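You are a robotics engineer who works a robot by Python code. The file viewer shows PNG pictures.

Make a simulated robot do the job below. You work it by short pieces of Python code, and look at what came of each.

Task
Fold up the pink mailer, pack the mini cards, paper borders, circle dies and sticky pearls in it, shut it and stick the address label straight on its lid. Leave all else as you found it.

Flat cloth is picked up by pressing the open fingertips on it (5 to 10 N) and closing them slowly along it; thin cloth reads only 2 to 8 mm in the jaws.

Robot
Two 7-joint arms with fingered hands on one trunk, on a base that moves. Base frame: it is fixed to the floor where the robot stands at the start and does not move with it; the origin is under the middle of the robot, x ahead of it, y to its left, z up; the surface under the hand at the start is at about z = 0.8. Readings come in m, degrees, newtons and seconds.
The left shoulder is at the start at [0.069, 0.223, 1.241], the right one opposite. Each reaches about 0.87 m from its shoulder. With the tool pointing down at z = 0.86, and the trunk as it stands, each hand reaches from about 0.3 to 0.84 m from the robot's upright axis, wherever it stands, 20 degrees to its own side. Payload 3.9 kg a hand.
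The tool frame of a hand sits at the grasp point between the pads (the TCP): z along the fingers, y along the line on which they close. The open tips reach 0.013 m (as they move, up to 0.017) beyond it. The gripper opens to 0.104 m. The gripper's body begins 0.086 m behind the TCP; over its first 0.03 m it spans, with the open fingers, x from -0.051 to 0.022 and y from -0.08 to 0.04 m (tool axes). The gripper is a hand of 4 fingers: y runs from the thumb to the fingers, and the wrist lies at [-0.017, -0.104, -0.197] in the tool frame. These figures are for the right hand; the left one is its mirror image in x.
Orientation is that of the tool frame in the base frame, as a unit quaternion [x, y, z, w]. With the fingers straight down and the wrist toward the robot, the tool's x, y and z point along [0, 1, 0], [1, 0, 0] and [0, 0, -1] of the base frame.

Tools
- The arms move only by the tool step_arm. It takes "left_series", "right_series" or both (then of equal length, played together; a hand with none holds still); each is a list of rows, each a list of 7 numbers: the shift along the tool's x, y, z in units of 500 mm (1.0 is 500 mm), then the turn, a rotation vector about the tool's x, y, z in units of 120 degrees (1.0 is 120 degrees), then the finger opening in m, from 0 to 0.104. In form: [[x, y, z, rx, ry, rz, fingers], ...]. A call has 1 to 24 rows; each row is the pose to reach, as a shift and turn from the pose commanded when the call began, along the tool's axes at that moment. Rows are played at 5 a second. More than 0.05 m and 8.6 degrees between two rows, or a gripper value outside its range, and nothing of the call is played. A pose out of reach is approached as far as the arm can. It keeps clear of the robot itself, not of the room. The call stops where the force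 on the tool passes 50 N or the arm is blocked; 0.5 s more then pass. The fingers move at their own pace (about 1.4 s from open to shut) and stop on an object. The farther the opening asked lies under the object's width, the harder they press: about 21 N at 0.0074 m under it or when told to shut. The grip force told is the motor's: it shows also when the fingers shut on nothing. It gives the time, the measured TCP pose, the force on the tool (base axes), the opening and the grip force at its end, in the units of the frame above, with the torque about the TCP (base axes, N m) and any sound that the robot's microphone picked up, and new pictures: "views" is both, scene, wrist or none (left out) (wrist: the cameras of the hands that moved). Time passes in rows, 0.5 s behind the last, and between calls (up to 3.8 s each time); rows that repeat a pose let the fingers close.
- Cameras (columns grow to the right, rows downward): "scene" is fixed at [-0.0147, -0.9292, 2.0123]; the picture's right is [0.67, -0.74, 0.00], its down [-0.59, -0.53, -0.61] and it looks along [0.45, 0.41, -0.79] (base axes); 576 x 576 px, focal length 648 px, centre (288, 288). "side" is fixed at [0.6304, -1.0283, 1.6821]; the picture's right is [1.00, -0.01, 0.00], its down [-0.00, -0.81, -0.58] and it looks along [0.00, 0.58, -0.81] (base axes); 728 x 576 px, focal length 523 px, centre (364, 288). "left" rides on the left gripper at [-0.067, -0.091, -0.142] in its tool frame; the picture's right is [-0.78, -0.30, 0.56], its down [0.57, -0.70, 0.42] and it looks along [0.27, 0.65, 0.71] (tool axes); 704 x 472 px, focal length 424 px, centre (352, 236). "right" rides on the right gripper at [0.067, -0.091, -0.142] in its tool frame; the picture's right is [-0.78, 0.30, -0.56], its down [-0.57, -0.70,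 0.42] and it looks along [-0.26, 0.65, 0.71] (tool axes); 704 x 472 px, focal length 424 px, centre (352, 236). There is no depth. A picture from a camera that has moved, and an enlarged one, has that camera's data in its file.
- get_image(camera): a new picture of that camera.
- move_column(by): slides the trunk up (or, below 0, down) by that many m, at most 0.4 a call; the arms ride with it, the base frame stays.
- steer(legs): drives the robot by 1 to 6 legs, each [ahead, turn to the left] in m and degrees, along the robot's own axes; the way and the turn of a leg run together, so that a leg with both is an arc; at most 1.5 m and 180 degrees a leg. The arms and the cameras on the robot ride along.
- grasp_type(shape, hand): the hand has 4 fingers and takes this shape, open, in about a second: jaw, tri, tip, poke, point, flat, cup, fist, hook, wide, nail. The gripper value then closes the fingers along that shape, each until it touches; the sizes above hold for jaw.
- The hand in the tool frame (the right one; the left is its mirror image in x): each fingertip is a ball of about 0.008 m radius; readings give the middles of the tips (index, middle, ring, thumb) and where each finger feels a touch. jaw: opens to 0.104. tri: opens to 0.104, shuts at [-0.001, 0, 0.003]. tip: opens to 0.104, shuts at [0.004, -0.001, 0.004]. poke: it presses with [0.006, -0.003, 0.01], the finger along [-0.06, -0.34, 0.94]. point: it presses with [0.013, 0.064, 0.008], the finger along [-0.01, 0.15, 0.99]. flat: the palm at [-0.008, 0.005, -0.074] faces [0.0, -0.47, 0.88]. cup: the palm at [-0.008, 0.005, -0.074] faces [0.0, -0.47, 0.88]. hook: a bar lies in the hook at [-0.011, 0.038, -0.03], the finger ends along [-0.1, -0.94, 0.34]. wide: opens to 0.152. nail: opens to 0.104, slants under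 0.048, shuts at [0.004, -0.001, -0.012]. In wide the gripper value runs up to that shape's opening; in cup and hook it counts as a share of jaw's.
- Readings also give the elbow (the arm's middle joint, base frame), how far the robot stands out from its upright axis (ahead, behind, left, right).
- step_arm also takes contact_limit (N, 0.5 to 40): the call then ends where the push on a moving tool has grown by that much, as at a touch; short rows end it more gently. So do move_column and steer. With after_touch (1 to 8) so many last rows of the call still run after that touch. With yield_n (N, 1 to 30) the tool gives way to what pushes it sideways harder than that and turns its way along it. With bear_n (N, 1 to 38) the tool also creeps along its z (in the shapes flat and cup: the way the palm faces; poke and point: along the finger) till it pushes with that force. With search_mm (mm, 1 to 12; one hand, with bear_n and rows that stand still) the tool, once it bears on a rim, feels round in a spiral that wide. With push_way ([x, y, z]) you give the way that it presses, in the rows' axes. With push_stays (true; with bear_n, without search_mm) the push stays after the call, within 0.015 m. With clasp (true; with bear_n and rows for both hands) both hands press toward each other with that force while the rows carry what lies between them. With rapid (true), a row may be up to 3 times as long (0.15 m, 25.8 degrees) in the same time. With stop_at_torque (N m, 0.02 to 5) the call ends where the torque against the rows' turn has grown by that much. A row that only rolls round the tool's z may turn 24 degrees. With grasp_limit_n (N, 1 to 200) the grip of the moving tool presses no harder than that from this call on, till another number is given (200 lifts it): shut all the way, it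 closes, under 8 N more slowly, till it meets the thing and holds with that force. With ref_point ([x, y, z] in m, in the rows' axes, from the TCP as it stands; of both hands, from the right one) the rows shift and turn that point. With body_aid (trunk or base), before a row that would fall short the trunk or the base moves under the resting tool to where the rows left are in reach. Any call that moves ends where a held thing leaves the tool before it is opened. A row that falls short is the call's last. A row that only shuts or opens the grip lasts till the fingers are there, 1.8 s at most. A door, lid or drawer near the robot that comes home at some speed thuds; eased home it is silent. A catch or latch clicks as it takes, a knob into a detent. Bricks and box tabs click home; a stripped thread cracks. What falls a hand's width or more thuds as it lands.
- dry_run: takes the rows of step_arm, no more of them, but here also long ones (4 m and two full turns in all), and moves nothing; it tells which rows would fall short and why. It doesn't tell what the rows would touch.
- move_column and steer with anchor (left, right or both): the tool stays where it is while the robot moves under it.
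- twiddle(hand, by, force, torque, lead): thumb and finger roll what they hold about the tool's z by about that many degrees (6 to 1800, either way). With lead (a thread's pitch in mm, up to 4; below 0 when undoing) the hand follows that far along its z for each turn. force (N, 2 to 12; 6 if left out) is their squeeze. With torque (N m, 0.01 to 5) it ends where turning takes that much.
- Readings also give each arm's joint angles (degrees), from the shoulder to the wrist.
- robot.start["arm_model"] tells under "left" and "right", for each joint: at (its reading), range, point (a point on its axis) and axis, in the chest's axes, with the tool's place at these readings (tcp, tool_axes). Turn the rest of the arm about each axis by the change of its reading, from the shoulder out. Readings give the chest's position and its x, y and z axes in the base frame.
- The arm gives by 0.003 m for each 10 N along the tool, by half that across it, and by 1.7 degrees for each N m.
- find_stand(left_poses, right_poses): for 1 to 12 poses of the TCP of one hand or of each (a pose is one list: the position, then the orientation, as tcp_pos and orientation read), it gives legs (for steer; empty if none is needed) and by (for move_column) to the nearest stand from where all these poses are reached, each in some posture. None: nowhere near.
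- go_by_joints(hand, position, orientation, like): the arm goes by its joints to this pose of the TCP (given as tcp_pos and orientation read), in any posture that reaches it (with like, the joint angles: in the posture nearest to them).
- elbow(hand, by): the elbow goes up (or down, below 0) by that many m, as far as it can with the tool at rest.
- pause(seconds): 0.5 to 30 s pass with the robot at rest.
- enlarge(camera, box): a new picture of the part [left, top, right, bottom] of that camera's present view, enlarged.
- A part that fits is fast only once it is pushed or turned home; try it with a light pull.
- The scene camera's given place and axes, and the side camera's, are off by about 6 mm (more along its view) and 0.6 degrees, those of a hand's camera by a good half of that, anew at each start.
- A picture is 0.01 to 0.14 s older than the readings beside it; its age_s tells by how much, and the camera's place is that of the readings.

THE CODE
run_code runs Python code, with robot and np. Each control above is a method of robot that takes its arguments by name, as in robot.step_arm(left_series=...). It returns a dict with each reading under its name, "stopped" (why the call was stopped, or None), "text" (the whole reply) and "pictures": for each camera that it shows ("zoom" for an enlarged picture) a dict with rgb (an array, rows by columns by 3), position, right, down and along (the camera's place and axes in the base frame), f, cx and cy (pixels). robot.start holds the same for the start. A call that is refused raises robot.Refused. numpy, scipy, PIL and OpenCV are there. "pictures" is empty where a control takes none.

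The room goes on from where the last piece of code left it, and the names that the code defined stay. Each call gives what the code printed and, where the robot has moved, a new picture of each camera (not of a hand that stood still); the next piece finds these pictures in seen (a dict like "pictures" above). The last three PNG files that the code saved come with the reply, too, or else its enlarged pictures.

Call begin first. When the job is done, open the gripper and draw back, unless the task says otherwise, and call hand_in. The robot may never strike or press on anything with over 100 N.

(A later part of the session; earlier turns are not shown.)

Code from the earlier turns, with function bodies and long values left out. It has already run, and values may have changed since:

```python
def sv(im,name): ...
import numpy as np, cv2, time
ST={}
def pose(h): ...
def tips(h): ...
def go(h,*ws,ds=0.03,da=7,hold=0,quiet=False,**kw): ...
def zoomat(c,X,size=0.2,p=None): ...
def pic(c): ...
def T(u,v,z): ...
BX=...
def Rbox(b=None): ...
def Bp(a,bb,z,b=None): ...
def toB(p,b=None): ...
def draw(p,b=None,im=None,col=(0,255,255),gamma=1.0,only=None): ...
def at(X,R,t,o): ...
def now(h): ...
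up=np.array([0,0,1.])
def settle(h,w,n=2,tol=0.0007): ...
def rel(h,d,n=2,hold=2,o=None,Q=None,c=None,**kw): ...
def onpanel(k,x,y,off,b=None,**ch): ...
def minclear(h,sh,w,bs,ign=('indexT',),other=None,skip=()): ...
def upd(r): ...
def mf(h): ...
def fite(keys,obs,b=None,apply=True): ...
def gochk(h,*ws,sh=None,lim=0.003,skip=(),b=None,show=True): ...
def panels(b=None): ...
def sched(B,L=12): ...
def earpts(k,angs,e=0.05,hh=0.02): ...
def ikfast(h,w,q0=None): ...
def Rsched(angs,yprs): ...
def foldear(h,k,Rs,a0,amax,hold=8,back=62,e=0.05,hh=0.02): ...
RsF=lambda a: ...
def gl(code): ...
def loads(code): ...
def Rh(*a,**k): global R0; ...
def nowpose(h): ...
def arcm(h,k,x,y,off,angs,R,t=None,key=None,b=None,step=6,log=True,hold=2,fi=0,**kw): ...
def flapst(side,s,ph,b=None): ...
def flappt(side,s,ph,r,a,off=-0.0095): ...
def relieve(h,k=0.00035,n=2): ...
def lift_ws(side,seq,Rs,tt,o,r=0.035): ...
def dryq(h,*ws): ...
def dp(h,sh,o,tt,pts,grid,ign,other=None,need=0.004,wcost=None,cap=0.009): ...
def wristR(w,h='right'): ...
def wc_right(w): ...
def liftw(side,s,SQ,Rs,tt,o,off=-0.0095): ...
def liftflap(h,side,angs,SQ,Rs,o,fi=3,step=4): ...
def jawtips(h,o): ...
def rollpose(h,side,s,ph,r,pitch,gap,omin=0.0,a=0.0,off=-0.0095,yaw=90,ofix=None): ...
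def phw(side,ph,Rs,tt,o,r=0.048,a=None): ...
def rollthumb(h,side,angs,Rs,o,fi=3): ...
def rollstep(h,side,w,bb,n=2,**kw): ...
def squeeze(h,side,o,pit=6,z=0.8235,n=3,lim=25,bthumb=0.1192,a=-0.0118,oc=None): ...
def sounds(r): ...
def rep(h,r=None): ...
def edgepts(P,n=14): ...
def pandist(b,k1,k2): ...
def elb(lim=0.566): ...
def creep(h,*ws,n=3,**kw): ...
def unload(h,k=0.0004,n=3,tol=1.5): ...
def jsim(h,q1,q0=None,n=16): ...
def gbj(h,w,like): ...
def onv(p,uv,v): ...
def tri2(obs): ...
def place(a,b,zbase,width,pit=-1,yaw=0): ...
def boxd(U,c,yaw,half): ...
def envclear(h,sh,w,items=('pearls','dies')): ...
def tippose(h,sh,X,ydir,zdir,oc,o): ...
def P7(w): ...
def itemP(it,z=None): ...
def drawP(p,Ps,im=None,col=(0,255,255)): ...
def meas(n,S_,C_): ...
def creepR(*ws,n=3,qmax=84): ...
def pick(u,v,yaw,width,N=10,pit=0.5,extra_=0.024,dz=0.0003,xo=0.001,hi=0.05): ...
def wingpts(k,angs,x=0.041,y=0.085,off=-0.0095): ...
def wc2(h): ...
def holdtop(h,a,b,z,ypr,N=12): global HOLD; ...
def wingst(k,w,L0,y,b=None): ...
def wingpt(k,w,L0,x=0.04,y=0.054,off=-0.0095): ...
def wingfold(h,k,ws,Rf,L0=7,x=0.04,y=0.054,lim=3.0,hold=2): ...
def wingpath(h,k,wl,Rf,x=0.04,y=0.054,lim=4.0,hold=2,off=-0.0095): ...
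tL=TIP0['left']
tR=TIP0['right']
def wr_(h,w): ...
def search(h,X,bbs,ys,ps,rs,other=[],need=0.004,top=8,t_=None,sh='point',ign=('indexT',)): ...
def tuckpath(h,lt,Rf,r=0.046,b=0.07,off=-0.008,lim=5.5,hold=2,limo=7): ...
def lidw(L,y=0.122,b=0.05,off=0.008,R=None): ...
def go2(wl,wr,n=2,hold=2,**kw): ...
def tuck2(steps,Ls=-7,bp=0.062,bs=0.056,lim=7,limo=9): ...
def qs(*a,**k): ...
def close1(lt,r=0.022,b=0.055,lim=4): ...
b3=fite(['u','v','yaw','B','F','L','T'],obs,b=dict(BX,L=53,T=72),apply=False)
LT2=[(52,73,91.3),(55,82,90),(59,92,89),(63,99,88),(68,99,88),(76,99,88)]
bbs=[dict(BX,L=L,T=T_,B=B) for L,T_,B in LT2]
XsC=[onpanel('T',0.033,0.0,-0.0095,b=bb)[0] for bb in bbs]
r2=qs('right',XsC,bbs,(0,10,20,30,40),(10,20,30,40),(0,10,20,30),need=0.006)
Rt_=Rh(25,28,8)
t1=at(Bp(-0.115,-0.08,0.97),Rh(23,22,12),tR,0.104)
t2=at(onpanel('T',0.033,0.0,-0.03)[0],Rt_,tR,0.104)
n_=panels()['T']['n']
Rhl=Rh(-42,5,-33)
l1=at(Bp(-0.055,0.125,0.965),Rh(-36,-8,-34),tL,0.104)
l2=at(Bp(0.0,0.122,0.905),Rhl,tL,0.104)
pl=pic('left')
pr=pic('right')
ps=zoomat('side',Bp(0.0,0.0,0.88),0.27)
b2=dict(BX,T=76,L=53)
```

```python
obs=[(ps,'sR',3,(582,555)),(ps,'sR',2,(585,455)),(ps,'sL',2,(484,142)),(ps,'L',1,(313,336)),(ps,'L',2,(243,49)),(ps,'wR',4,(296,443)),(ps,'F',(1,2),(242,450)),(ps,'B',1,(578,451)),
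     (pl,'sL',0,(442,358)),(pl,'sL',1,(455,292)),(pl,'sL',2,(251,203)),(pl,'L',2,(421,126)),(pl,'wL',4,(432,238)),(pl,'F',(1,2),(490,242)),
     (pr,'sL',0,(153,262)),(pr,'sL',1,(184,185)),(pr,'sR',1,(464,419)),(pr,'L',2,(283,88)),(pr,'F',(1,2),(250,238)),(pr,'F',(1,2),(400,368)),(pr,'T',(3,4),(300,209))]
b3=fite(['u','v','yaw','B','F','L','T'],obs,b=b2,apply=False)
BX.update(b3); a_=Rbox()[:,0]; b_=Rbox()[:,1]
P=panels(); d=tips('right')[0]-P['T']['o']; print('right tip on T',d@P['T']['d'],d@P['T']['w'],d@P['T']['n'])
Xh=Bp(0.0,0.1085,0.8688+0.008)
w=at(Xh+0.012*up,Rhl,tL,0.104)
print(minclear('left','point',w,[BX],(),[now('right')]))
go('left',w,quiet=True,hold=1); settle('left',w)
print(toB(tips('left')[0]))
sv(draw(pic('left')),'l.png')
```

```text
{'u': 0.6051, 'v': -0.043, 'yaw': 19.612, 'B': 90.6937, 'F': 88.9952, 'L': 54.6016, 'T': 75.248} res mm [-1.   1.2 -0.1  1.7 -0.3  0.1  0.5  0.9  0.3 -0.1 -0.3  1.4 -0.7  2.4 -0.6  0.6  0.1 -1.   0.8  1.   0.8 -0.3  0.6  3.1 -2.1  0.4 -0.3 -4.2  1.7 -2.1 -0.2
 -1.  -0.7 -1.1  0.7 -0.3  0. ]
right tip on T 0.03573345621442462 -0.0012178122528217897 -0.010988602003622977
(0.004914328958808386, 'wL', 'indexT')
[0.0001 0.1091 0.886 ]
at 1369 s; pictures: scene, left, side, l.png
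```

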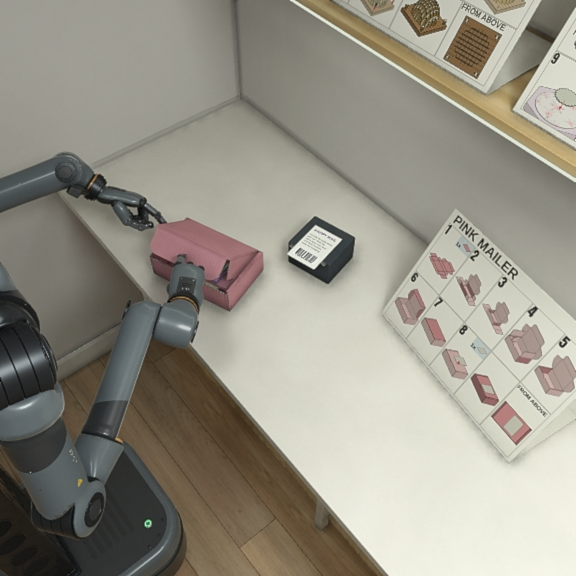

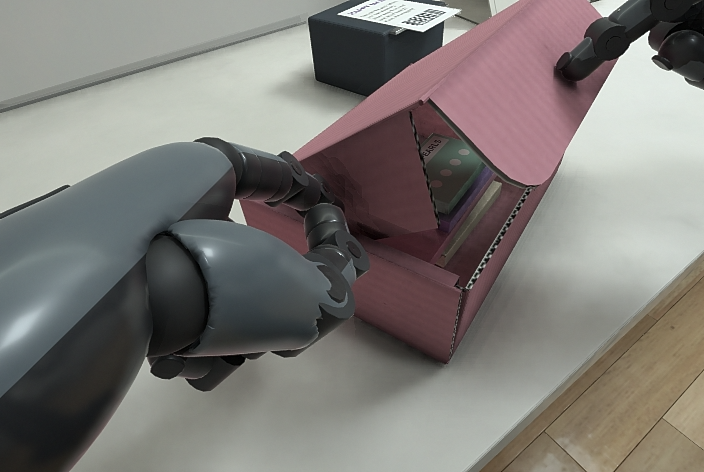

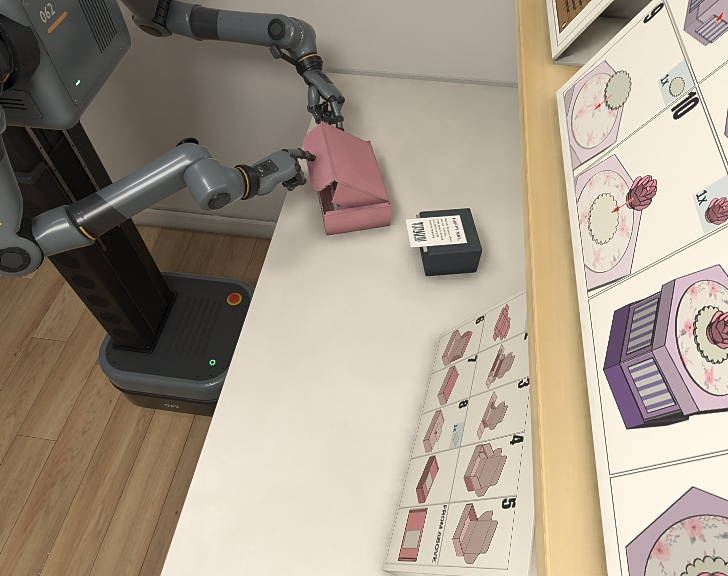

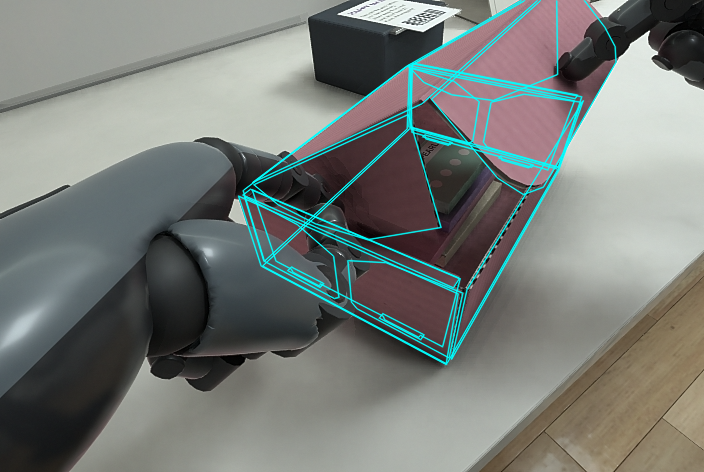

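```python
r=rel('left',-0.014*up,n=7,hold=0,contact_limit=1.5,ok=True)
print(r['stopped'],toB(tips('left')[0]),ST.get('left_touch'))
for i in range(8):
    F=mf('left') if i else np.zeros(3)
    d=-0.0018*up+0.0003*(F[0]*a_+F[1]*b_)
    rel('left',d,n=1,hold=3)
    F=mf('left'); print(F,toB(tips('left')[0]),ST.get('left_touch'),mf('right'))
    if F[2]>10.5 or toB(tips('left')[0])[2]<0.872: break
elb()
```

```text
None [-0.0005  0.109   0.8756] [[-0.0092, 0.0694, 0.0068], None, None, None]
[-0.8   0.83  3.29] [-0.0015  0.1081  0.8744] [[-0.0089, 0.0689, 0.0056], None, None, None] [-0.5   0.2   0.91]
[-1.55  0.4   6.13] [-0.0006  0.1091  0.8749] [[-0.0091, 0.0703, 0.0048], None, None, None] [-0.7  -0.36  1.17]
[-1.91  0.57  7.72] [-0.0002  0.1097  0.8743] [[-0.0093, 0.068, 0.0045], None, None, None] [-0.74 -0.18  1.32]
[-1.63  0.27  9.56] [0.0003 0.1085 0.8743] [[-0.0094, 0.0701, 0.0049], None, None, None] [-0.53  0.03  0.99]
[-0.86  0.54 11.17] [-0.0014  0.1084  0.8752] [[-0.0086, 0.0712, 0.0045], None, None, None] [-1.19 -0.64  0.94]
   elbow [0.088 0.257 1.039] 0.464 [-12.  36.  -4. 112.  73. -54.  -8.]
at 1377 s; pictures: scene, left, side
```

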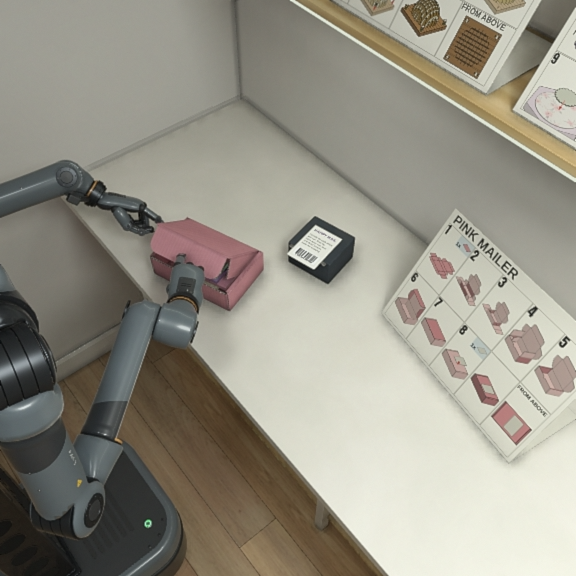

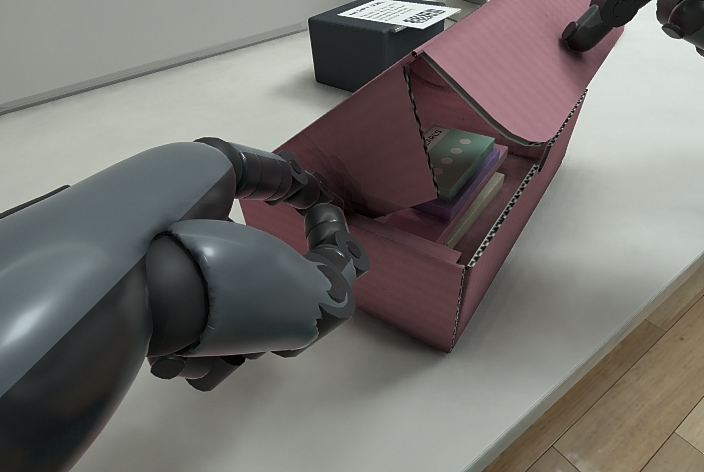

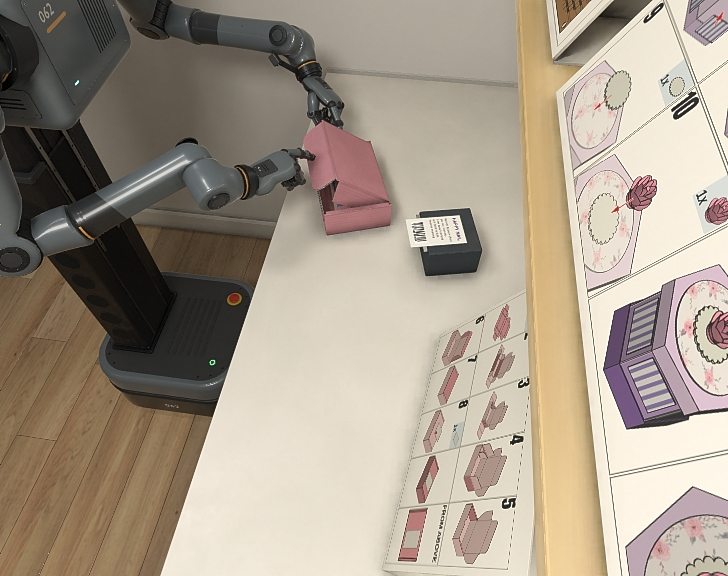

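```python
def tk(L,T_,B,r_,off=-0.008,lim=8):
    BX['B']=B
    return tuckpath('right',[(L,T_,r_)],Rt_,b=-0.0005,off=off,lim=lim,limo=18,hold=3)
for s in [(55,77,90.7,0.0355),(56.5,82,90.3,0.035),(58,87,90,0.0343),(60,92,89.5,0.0337),(62,96,89,0.033)]:
    if not tk(*s): break
b2=dict(BX,L=s[0],T=s[1])
pl=zoomat('left',Bp(-0.06,0.05,0.885),0.15); sv(draw(pl,b2,only=['F','T','L','sL']),'l.png')
pr=pic('right'); sv(draw(pr,b2,only=['F','T','L','sL','sR']),'r.png')
ps=zoomat('side',Bp(-0.01,-0.06,0.88),0.2); sv(draw(ps,b2,only=['F','T','L','sL','sR','B']),'s.png')
```

```text
55 77 F [-1.91 -0.44  1.63] Fn -2.49 Fr 0.30 t [0] other [ 0.49  0.9  12.52] [0] tip [-0.0795 -0.0023  0.9252] [-0.0022  0.1091  0.8751] 
56.5 82 F [-2.46 -0.11  1.74] Fn -3.00 Fr 0.31 t [0] other [ 1.15  0.66 12.08] [0] tip [-0.0755 -0.001   0.9229] [-0.0015  0.1096  0.8759] 
58 87 F [-2.59 -0.82  2.09] Fn -3.32 Fr -0.23 t [0] other [ 1.85  0.05 12.62] [0] tip [-0.0753  0.0004  0.9165] [-0.0003  0.1095  0.8743] 
60 92 F [-3.37  1.11  2.04] Fn -3.93 Fr -0.19 t [0] other [ 1.77  0.08 12.48] [0] tip [-0.0711 -0.0013  0.9105] [-0.0003  0.1097  0.8744] 
62 96 F [-3.56 -0.65  1.98] Fn -4.06 Fr -0.43 t [0] other [ 2.45  0.34 12.58] [0] tip [-0.0688 -0.0011  0.9047] [0.0001 0.1094 0.8745]
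at 1382 s; pictures: scene, right, side, l.png, r.png, s.png
```

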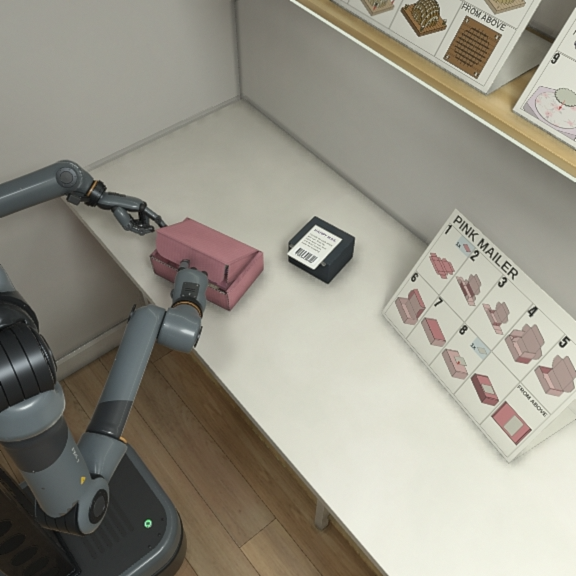

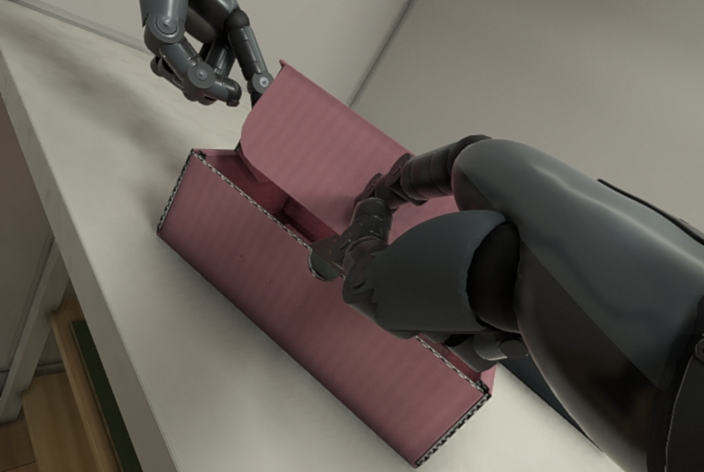

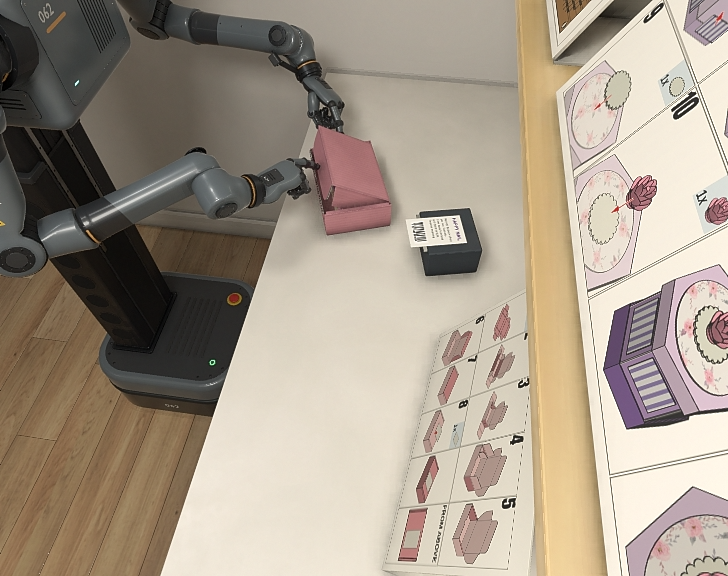

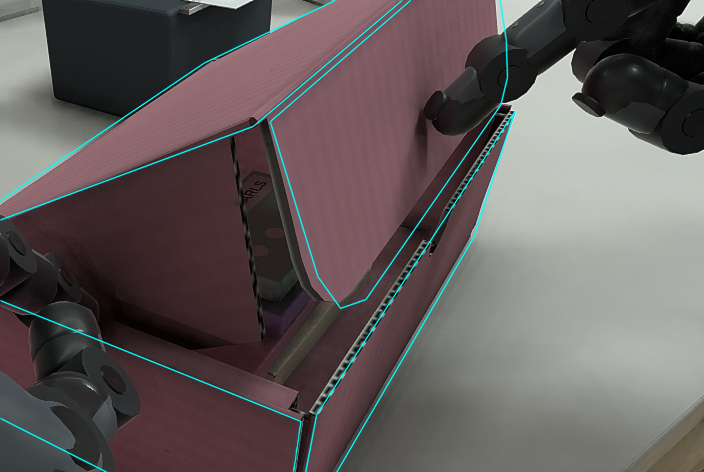

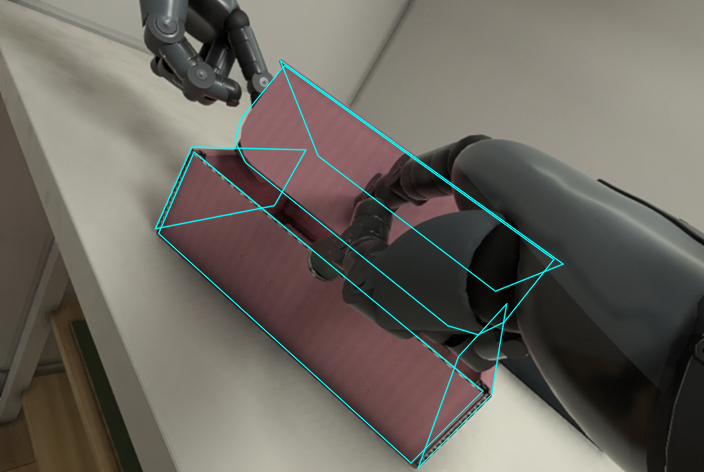

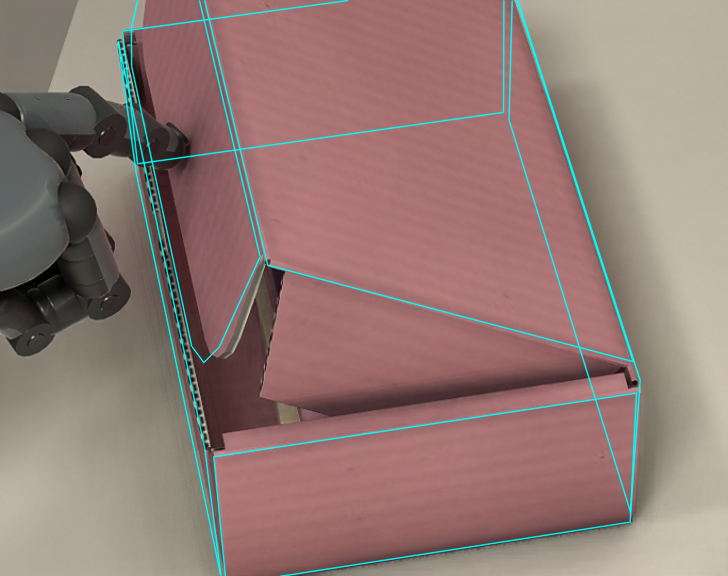

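```python
for s in [(64.5,95,89,0.033),(67,95,89,0.0327),(69.5,95,89,0.0325),(72,94.5,89,0.0322),(74.5,94,89,0.032)]:
    if not tk(*s,lim=6.5): break
b2=dict(BX,L=s[0],T=s[1]+4)
pl=zoomat('left',Bp(-0.06,0.05,0.875),0.15); sv(draw(pl,b2,only=['F','T','L','sL']),'l.png')
ps=zoomat('side',Bp(-0.01,-0.06,0.88),0.2); sv(draw(ps,b2,only=['F','T','L','sL','sR','B']),'s.png')
```

```text
64.5 95 F [-2.61  0.32  1.67] Fn -3.04 Fr -0.60 t [0] other [ 2.08 -0.24 12.49] [0] tip [-0.0736 -0.0007  0.9018] [-0.0002  0.1097  0.8744] 
67 95 F [-2.89  1.04  1.74] Fn -3.30 Fr -0.70 t [0] other [ 2.35  0.07 12.44] [0] tip [-0.0741 -0.0006  0.8951] [-0.0002  0.1097  0.8744] 
69.5 95 F [-2.16  0.51  0.99] Fn -2.35 Fr -0.34 t [0] other [ 1.75  0.06 12.65] [0] tip [-0.0772 -0.0035  0.8875] [-0.0001  0.1096  0.8744] 
72 94.5 F [-2.91 -1.04  1.23] Fn -3.12 Fr -0.46 t [0] other [ 1.87  0.68 12.46] [0] tip [-0.077  -0.0009  0.8805] [-0.0001  0.1095  0.8745] 
74.5 94 F [-2.86 -1.03  1.04] Fn -3.01 Fr -0.40 t [0] other [ 1.94  0.36 12.7 ] [0] tip [-0.076   0.0007  0.8774] [-0.0001  0.1096  0.8745]
at 1387 s; pictures: scene, right, side, l.png, s.png
```

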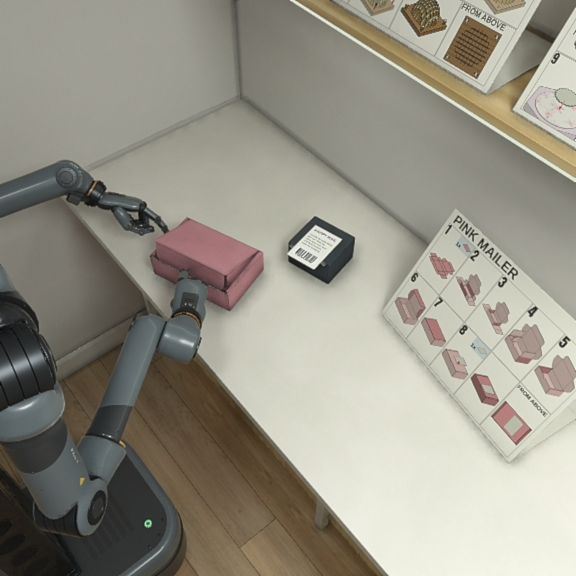

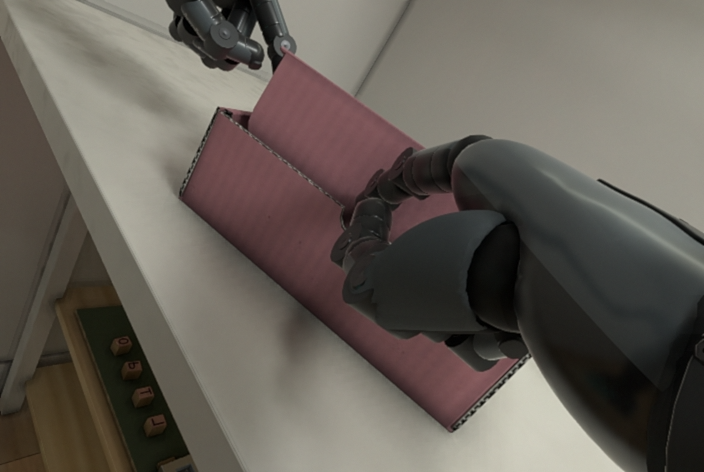

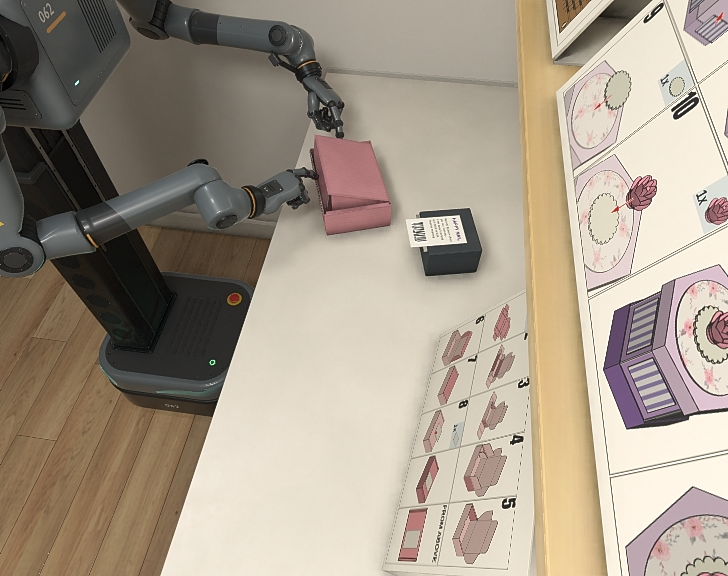

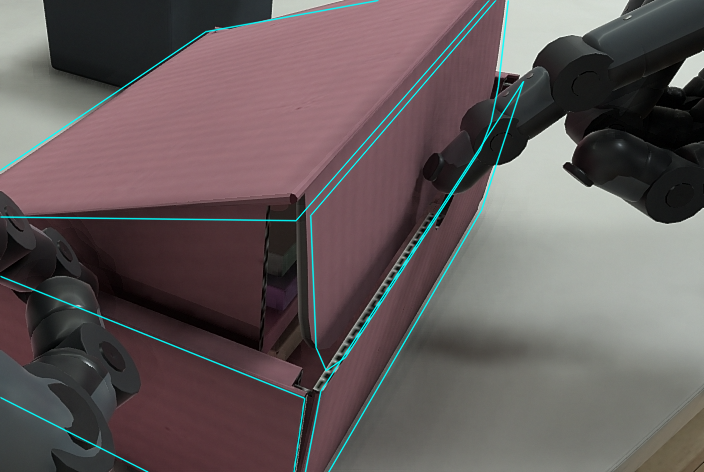

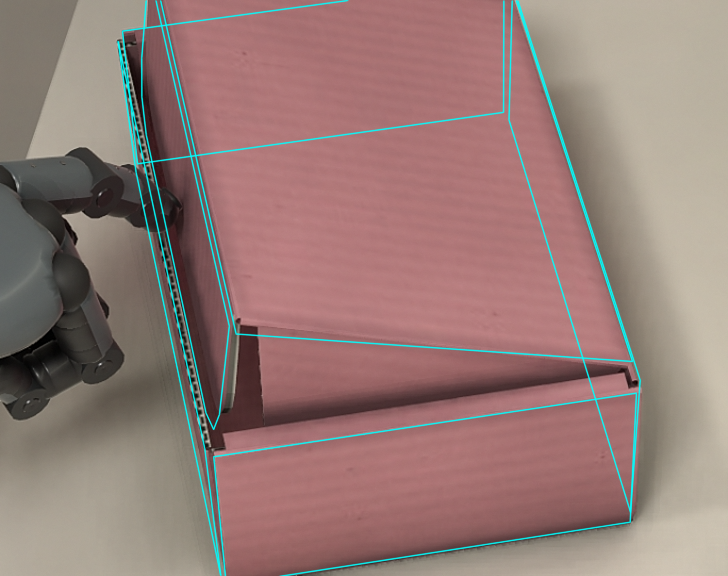

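```python
for s in [(76.3,93,89,0.032),(77,90.5,89,0.032)]:
    if not tk(*s,lim=6.5): break
print(toB(tips('right')[0]),ST.get('right_touch'))
p_,R_=pose('left')
rel('left',0.004*up,n=2,hold=3); print(mf('left'),mf('right'))
rel('left',0.006*up,n=2,hold=3); print(mf('left'),mf('right'))
rel('left',0.012*up+0.008*b_,n=2,hold=3); print(mf('left'),mf('right'))
BX.update(L=75,T=95)
pl=zoomat('left',Bp(-0.06,0.05,0.875),0.15); sv(draw(pl,only=['F','T','L','sL']),'l.png')
ps=zoomat('side',Bp(-0.01,-0.06,0.88),0.2); sv(draw(ps,only=['F','T','L','sL','sR','B']),'s.png')
```

```text
76.3 93 F [-1.75  0.39  1.02] Fn -1.92 Fr -0.64 t [0] other [ 2.03  0.23 12.92] [0] tip [-0.0751  0.0002  0.874 ] [-0.0001  0.1097  0.8744] 
77 90.5 F [-0.18  0.1  -0.02] Fn -0.17 Fr 0.06 t [0] other [ 1.28  0.53 13.06] [0] tip [-0.0783 -0.0027  0.87  ] [-0.0004  0.1095  0.8744] 
[-0.0783 -0.0027  0.87  ] [[0.0086, 0.0693, 0.0062], None, None, None]
[ 1.68 -0.5   8.07] [-2.23 -0.35  0.68]
[-0.26  0.45  1.28] [-0.39 -0.3   0.07]
[ 0.12 -0.05  0.05] [ 0.1  -0.2  -0.27]
at 1394 s; pictures: scene, right, left, side, l.png, s.png
```

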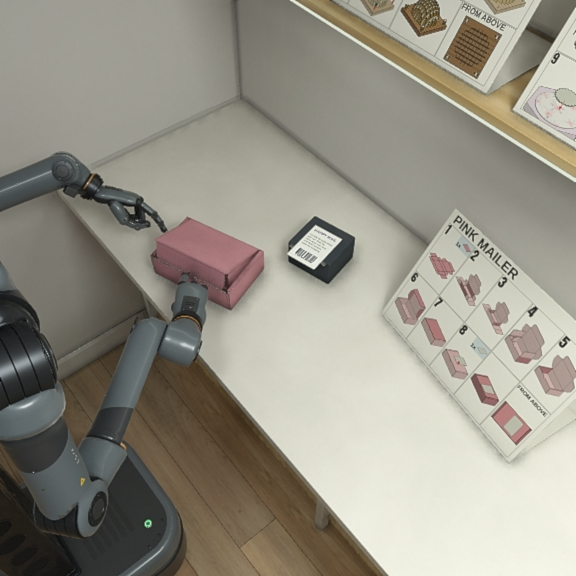

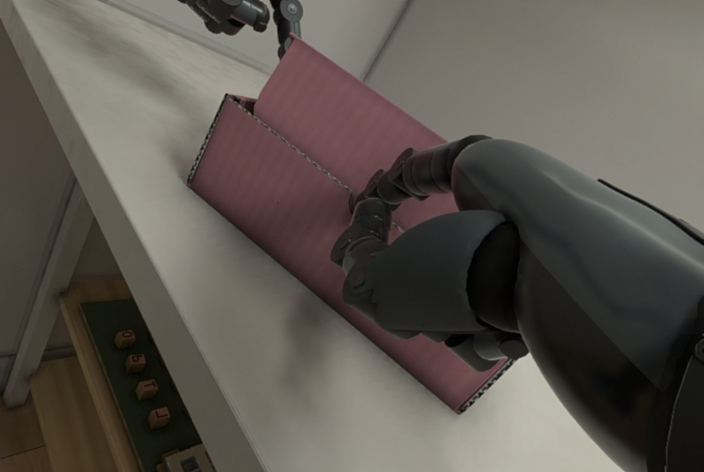

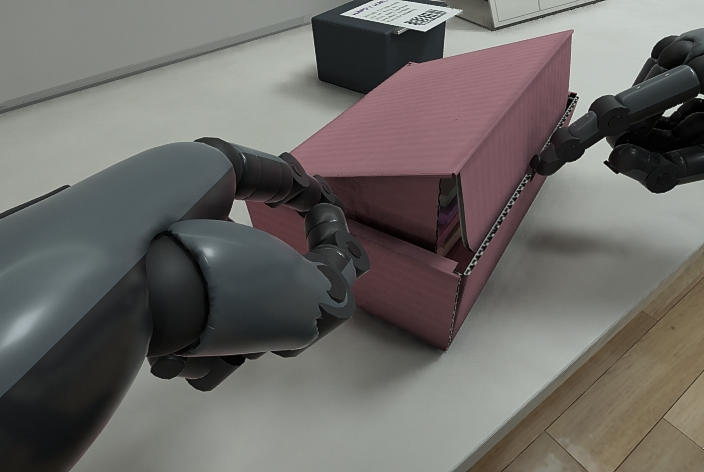

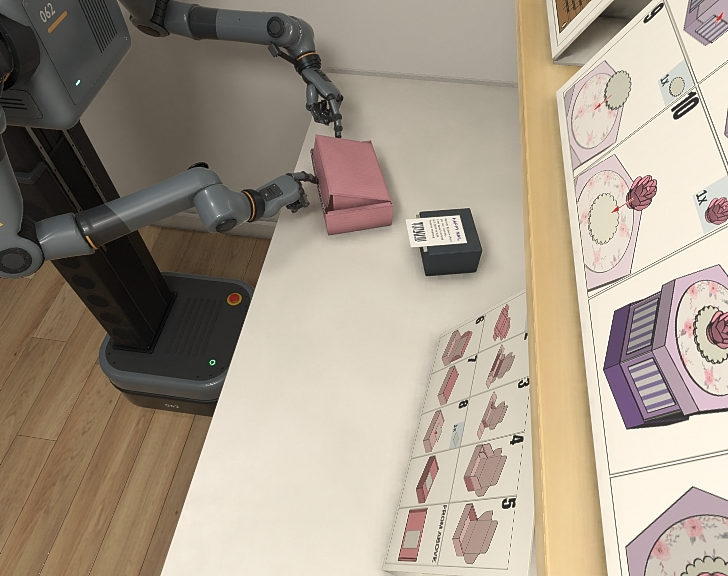

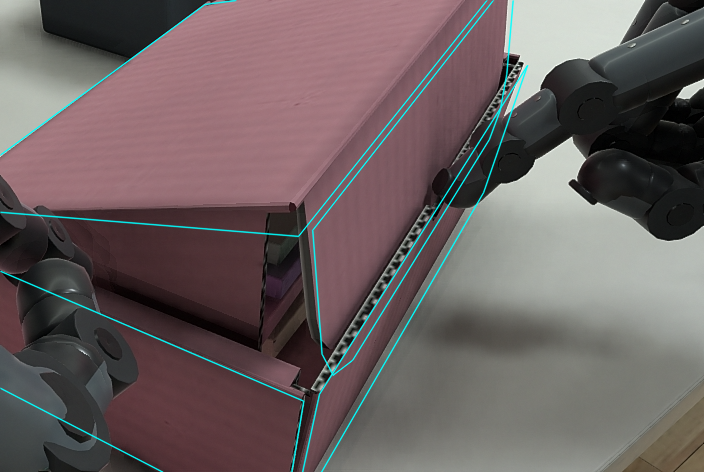

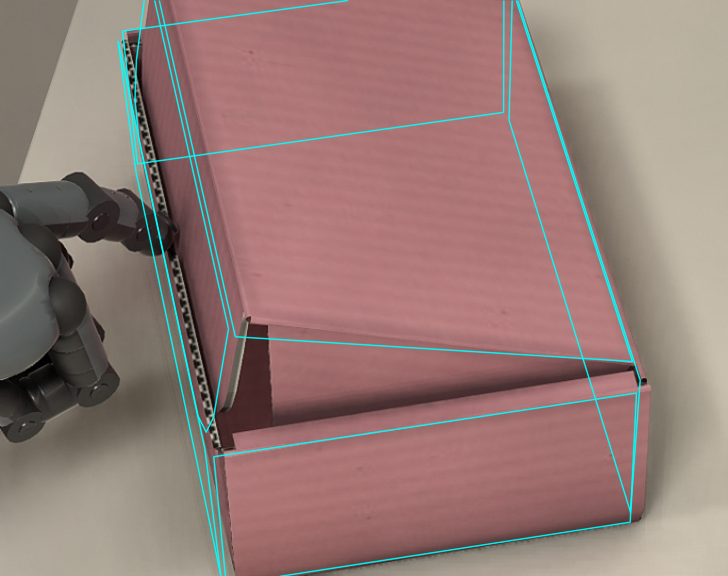

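```python
BX.update(L=72,T=95,u=BX['u']+0.002,yaw=BX['yaw']+0.6); a_=Rbox()[:,0]; b_=Rbox()[:,1]
Rl_=Rh(-35,-8,-25)
def lidtop(L,x=0.115,b=0.015,off=-0.0085,R=None): return at(onpanel('L',x,b,off,b=dict(BX,L=L))[0],Rl_ if R is None else R,tL,0.104)
l1=at(Bp(-0.01,0.115,0.935),Rh(-40,0,-30),tL,0.104)
l2=lidtop(72,off=-0.028)
print(dryq('left',l1,l2,lidtop(92)))
for L in (72,82,92): print(minclear('left','point',lidtop(L),[dict(BX,L=L)],('indexT',),[now('right')]))
gochk('left',l1,l2,lim=0.004)
creep('left',l1,l2,n=2)
go('left',lidtop(71),hold=3,quiet=True,ds=0.005); print(mf('left'),mf('right'),ST.get('left_touch'))
rel('right',-0.025*a_+0.008*up,n=3,hold=2); print(mf('left'),mf('right'),ST.get('left_touch'))
```

```text
(True, 'dry left every row is in reach')
(0.009464781777163592, 'L', 'index3')
(0.009582306295495877, 'L', 'index3')
(0.009564651021661714, 'L', 'index3')
path clearance left 10.6 ('wL', 'indexT')
   elbow [0.092 0.268 1.051] 0.481 [-12.  40.  -2. 119.  70. -61.   2.]
   elbow [0.092 0.281 1.063] 0.493 [-12.  42.  -1. 123.  69. -64.   6.]
   elbow [0.121 0.273 1.052] 0.486 [ -6.  41. -11. 126.  57. -67.  19.]
   elbow [0.162 0.256 1.046] 0.469 [  2.  38. -20. 126.  47. -72.  30.]
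[0.27 0.27 0.24] [-0.49 -0.38  0.2 ] None
[-0.09  0.27  0.46] [ 0.01 -0.14  0.11] None
at 1401 s; pictures: scene, right, left, side
```

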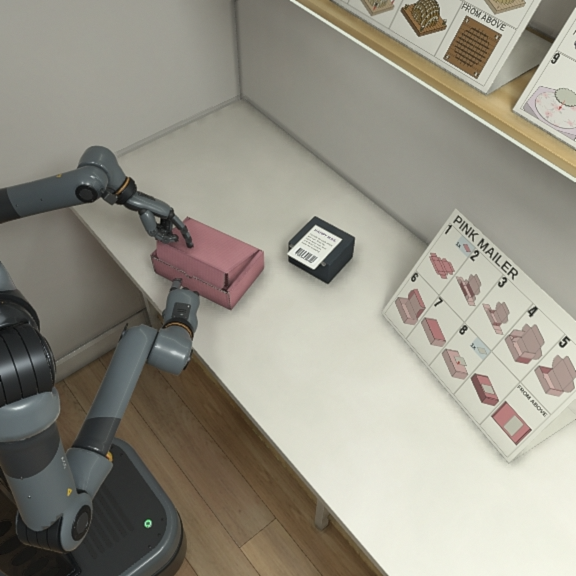

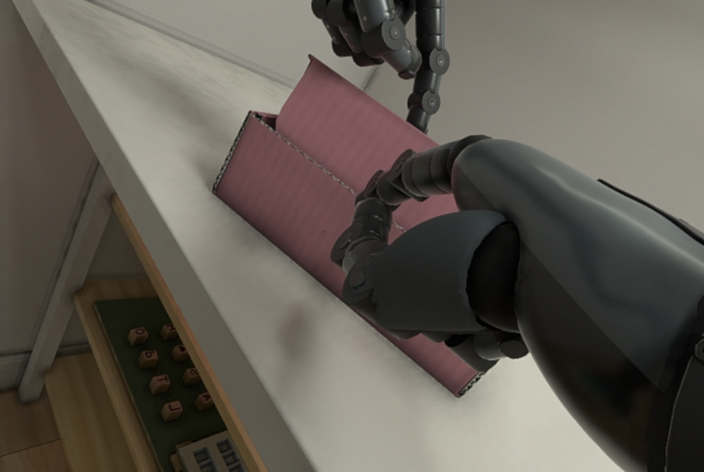

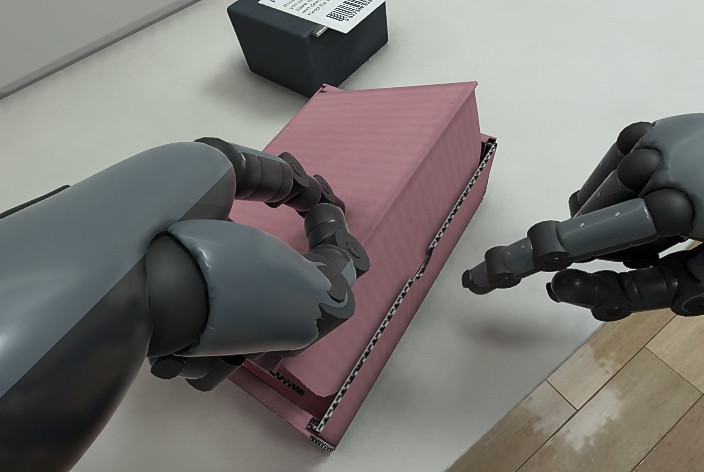

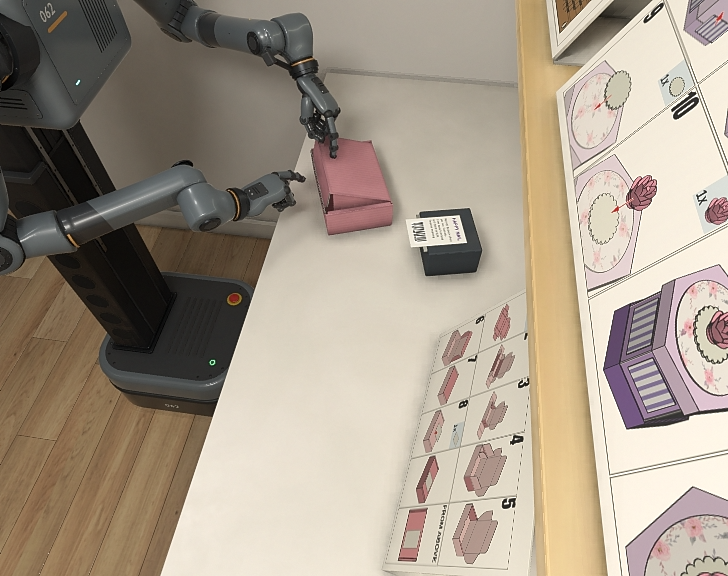

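```python
for L in (74,77,80,83,86,88.5,90.5,92):
    r=go('left',lidtop(L),hold=3,quiet=True,ds=0.004)
    F=mf('left'); print(L,F,toB(tips('left')[0]),sounds(r))
    if np.linalg.norm(F)>7: print('GUARD'); break
b2=dict(BX,L=L,T=88)
pr=pic('right'); sv(draw(pr,b2,only=['F','L','sL','sR']),'r.png')
ps=zoomat('side',Bp(-0.01,-0.03,0.86),0.24); sv(ps['rgb'],'s.png')
```

```text
74 [0.36 0.87 1.59] [-0.0339  0.0148  0.9116] []
77 [ 0.3  -0.56  1.92] [-0.0339  0.0161  0.9047] []
80 [1.14 0.51 1.48] [-0.042   0.0178  0.8984] []
83 [-0.14  0.62  1.31] [-0.0394  0.0161  0.8922] []
86 [ 0.57 -0.44  1.51] [-0.0414  0.015   0.886 ] []
88.5 [ 0.7  -0.26  1.06] [-0.0433  0.0154  0.8833] []
90.5 [-0.24  0.11  1.22] [-0.0432  0.0162  0.8788] []
92 [-0.1  -0.35  0.33] [-0.0407  0.0147  0.8733] []
at 1410 s; pictures: scene, left, side, r.png, s.png
```

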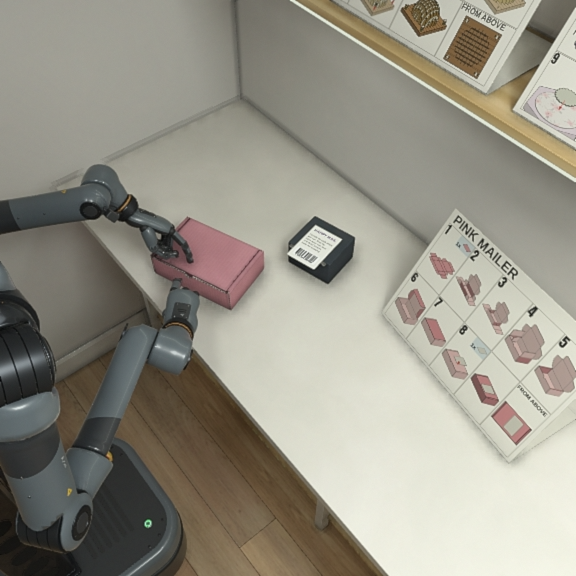

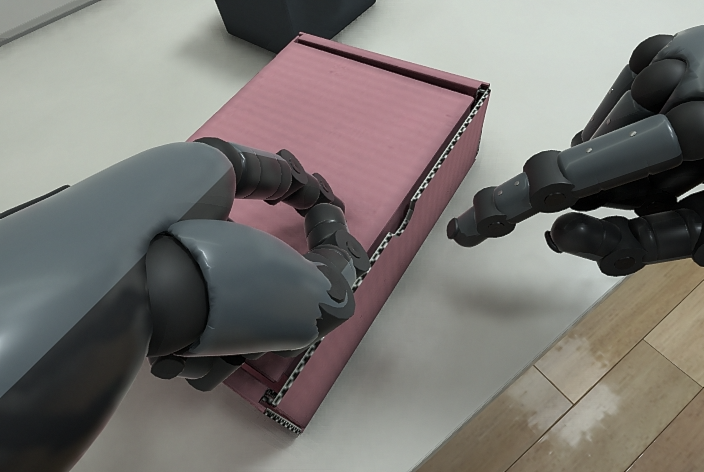

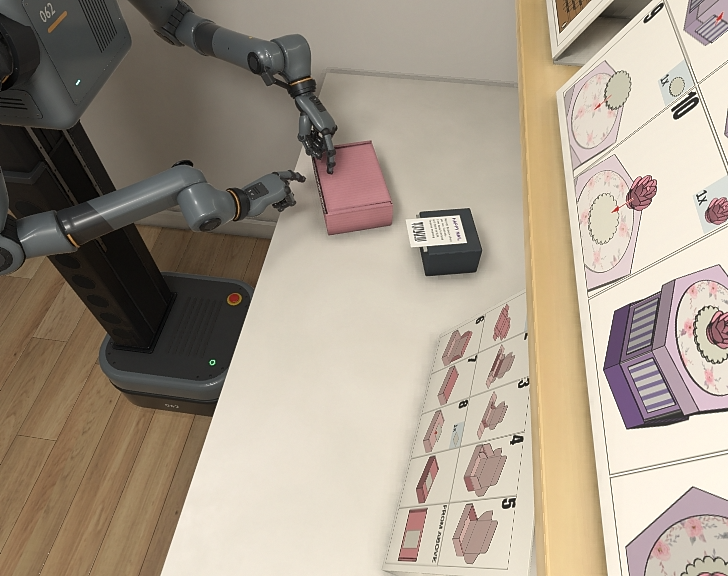

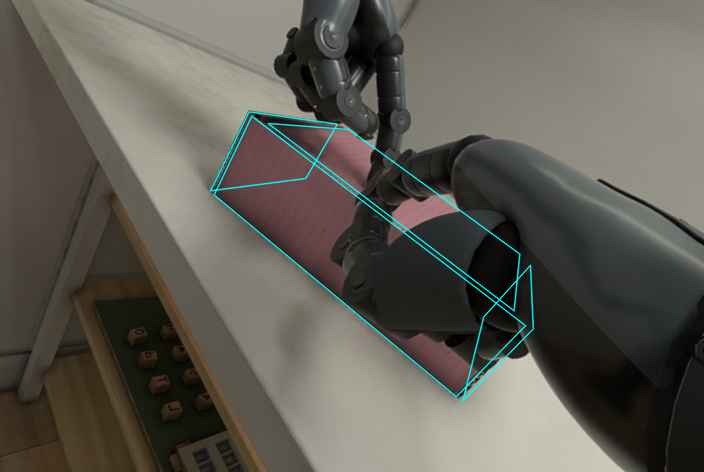

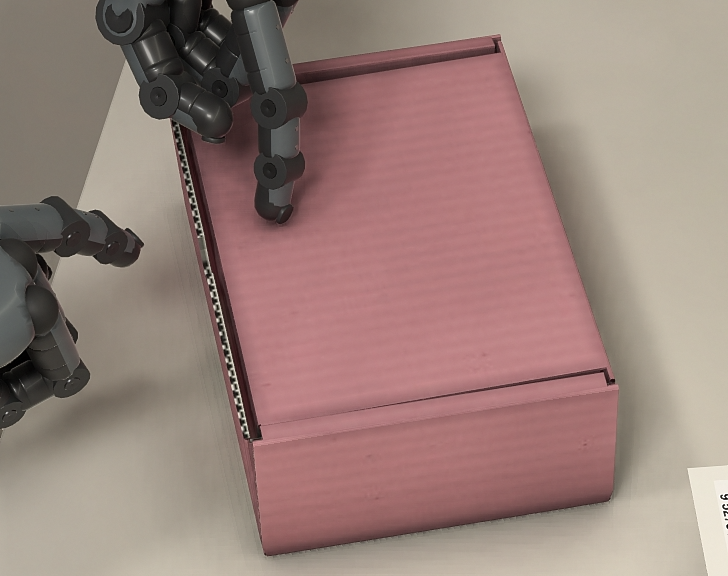

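```python
for L in (93,94,95,96):
    r=go('left',lidtop(L),hold=4,quiet=True,ds=0.004)
    F=mf('left'); print(L,F,toB(tips('left')[0]),sounds(r))
    if F[2]>3: break
r=upd(robot.pause(seconds=8)); print(mf('left'))
for L in (93,91,89,86):
    r=go('left',lidtop(L),hold=3,quiet=True,ds=0.004)
    print(L,mf('left'),toB(tips('left')[0]),ST.get('left_touch'),sounds(r))
rel('left',0.04*up,n=3,hold=1)
r=upd(robot.pause(seconds=5))
pl=pic('left'); pr=pic('right')
ps=zoomat('side',Bp(-0.01,-0.0,0.86),0.24); sv(ps['rgb'],'s.png')
pc=zoomat('scene',Bp(-0.0,-0.0,0.85),0.3); sv(pc['rgb'],'c.png')
```

```text
93 [ 0.23 -0.18  0.88] [-0.045   0.0179  0.8732] []
94 [-1.09  0.24  2.49] [-0.0459  0.0163  0.8727] []
95 [-3.25  3.11  8.8 ] [-0.0414  0.0151  0.8715] []
[-2.23  1.12  7.79]
93 [0.58 1.33 7.19] [-0.0408  0.0159  0.8723] [[-0.0094, 0.0712, 0.0047], None, None, None] []
91 [ 0.24 -0.14  2.06] [-0.0458  0.0178  0.8716] [[-0.0078, 0.0688, 0.0058], None, None, None] []
89 [-0.24  0.36 -0.1 ] [-0.0429  0.0152  0.8799] None []
86 [-0.5  -0.18  0.37] [-0.0404  0.0146  0.8876] None []
at 1433 s; pictures: scene, left, side, s.png, c.png
```

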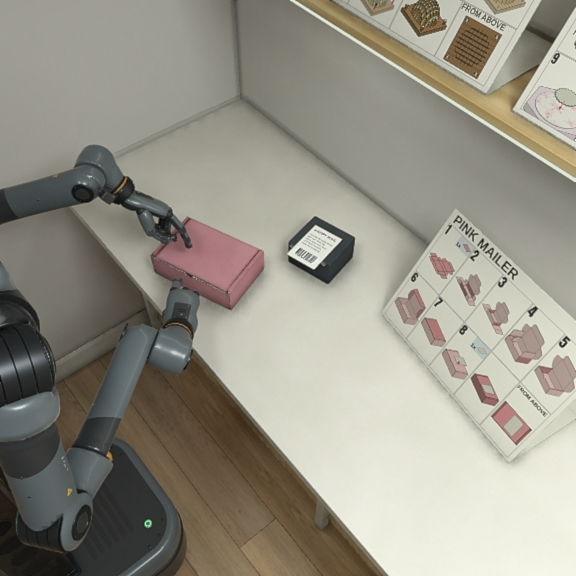

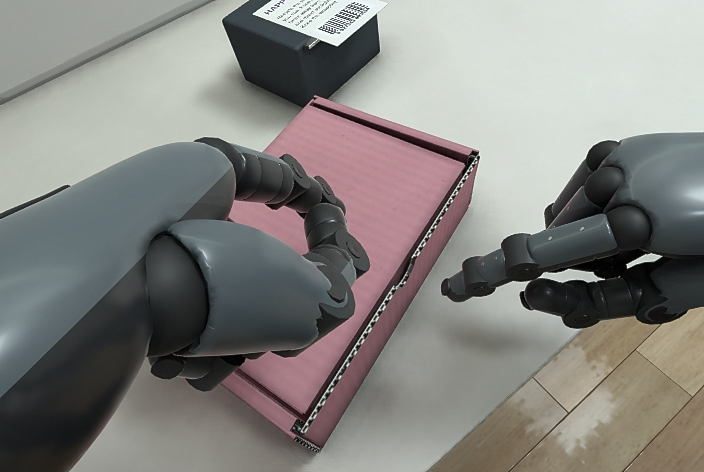

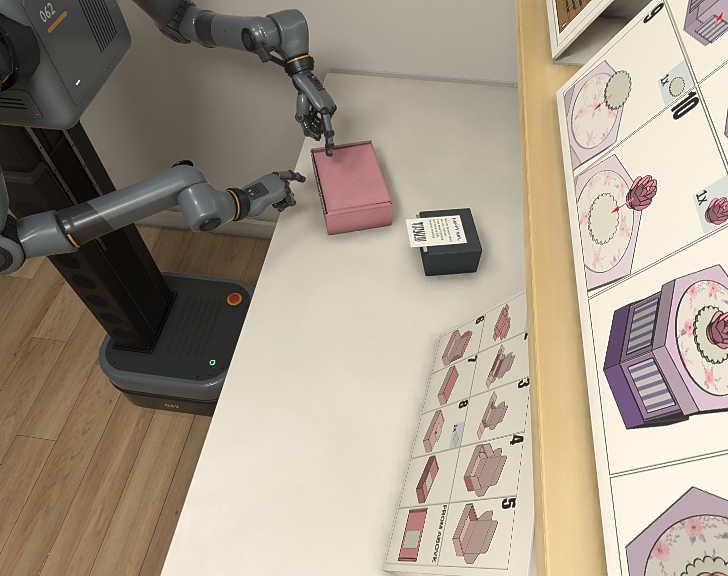

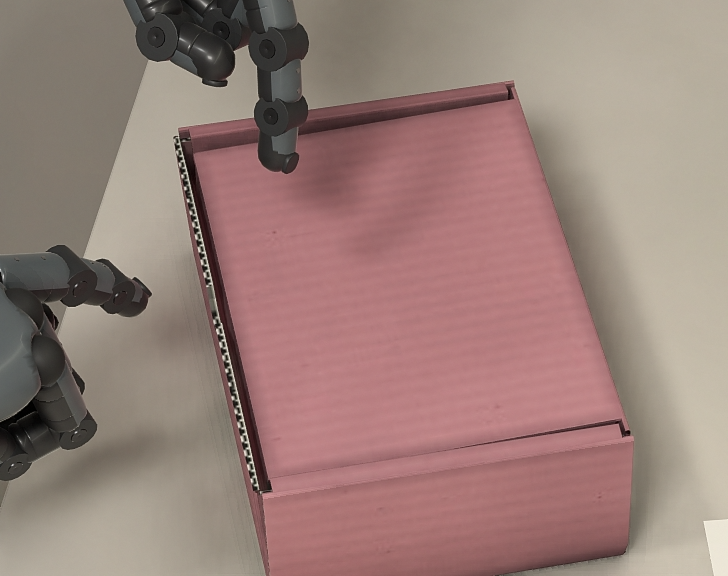

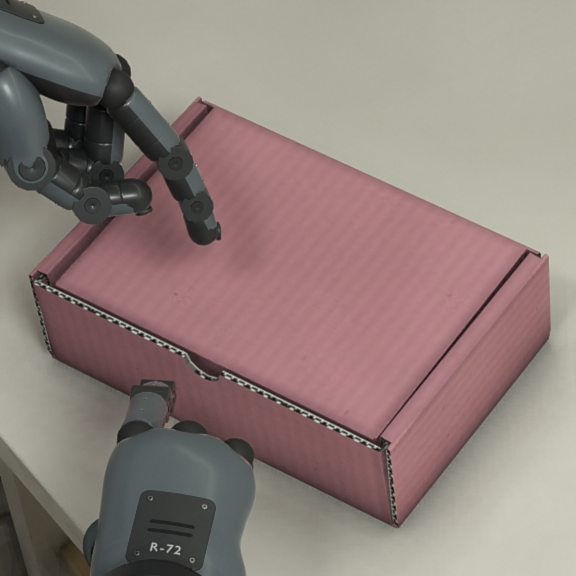

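```python
BX.update(L=92,T=88)
Xl=T(0.79,-0.195,0.875) if callable(T) else None
print(Xl)
pS=zoomat('side',Xl,0.17); sv(pS['rgb'],'s.png')
pC=zoomat('scene',Xl,0.2); sv(pC['rgb'],'c.png')
pL=zoomat('left',Xl,0.2); sv(pL['rgb'],'l.png')
```

```text
[ 0.7533 -0.3077  0.875 ]
at 1433 s; pictures: s.png, c.png, l.png
```

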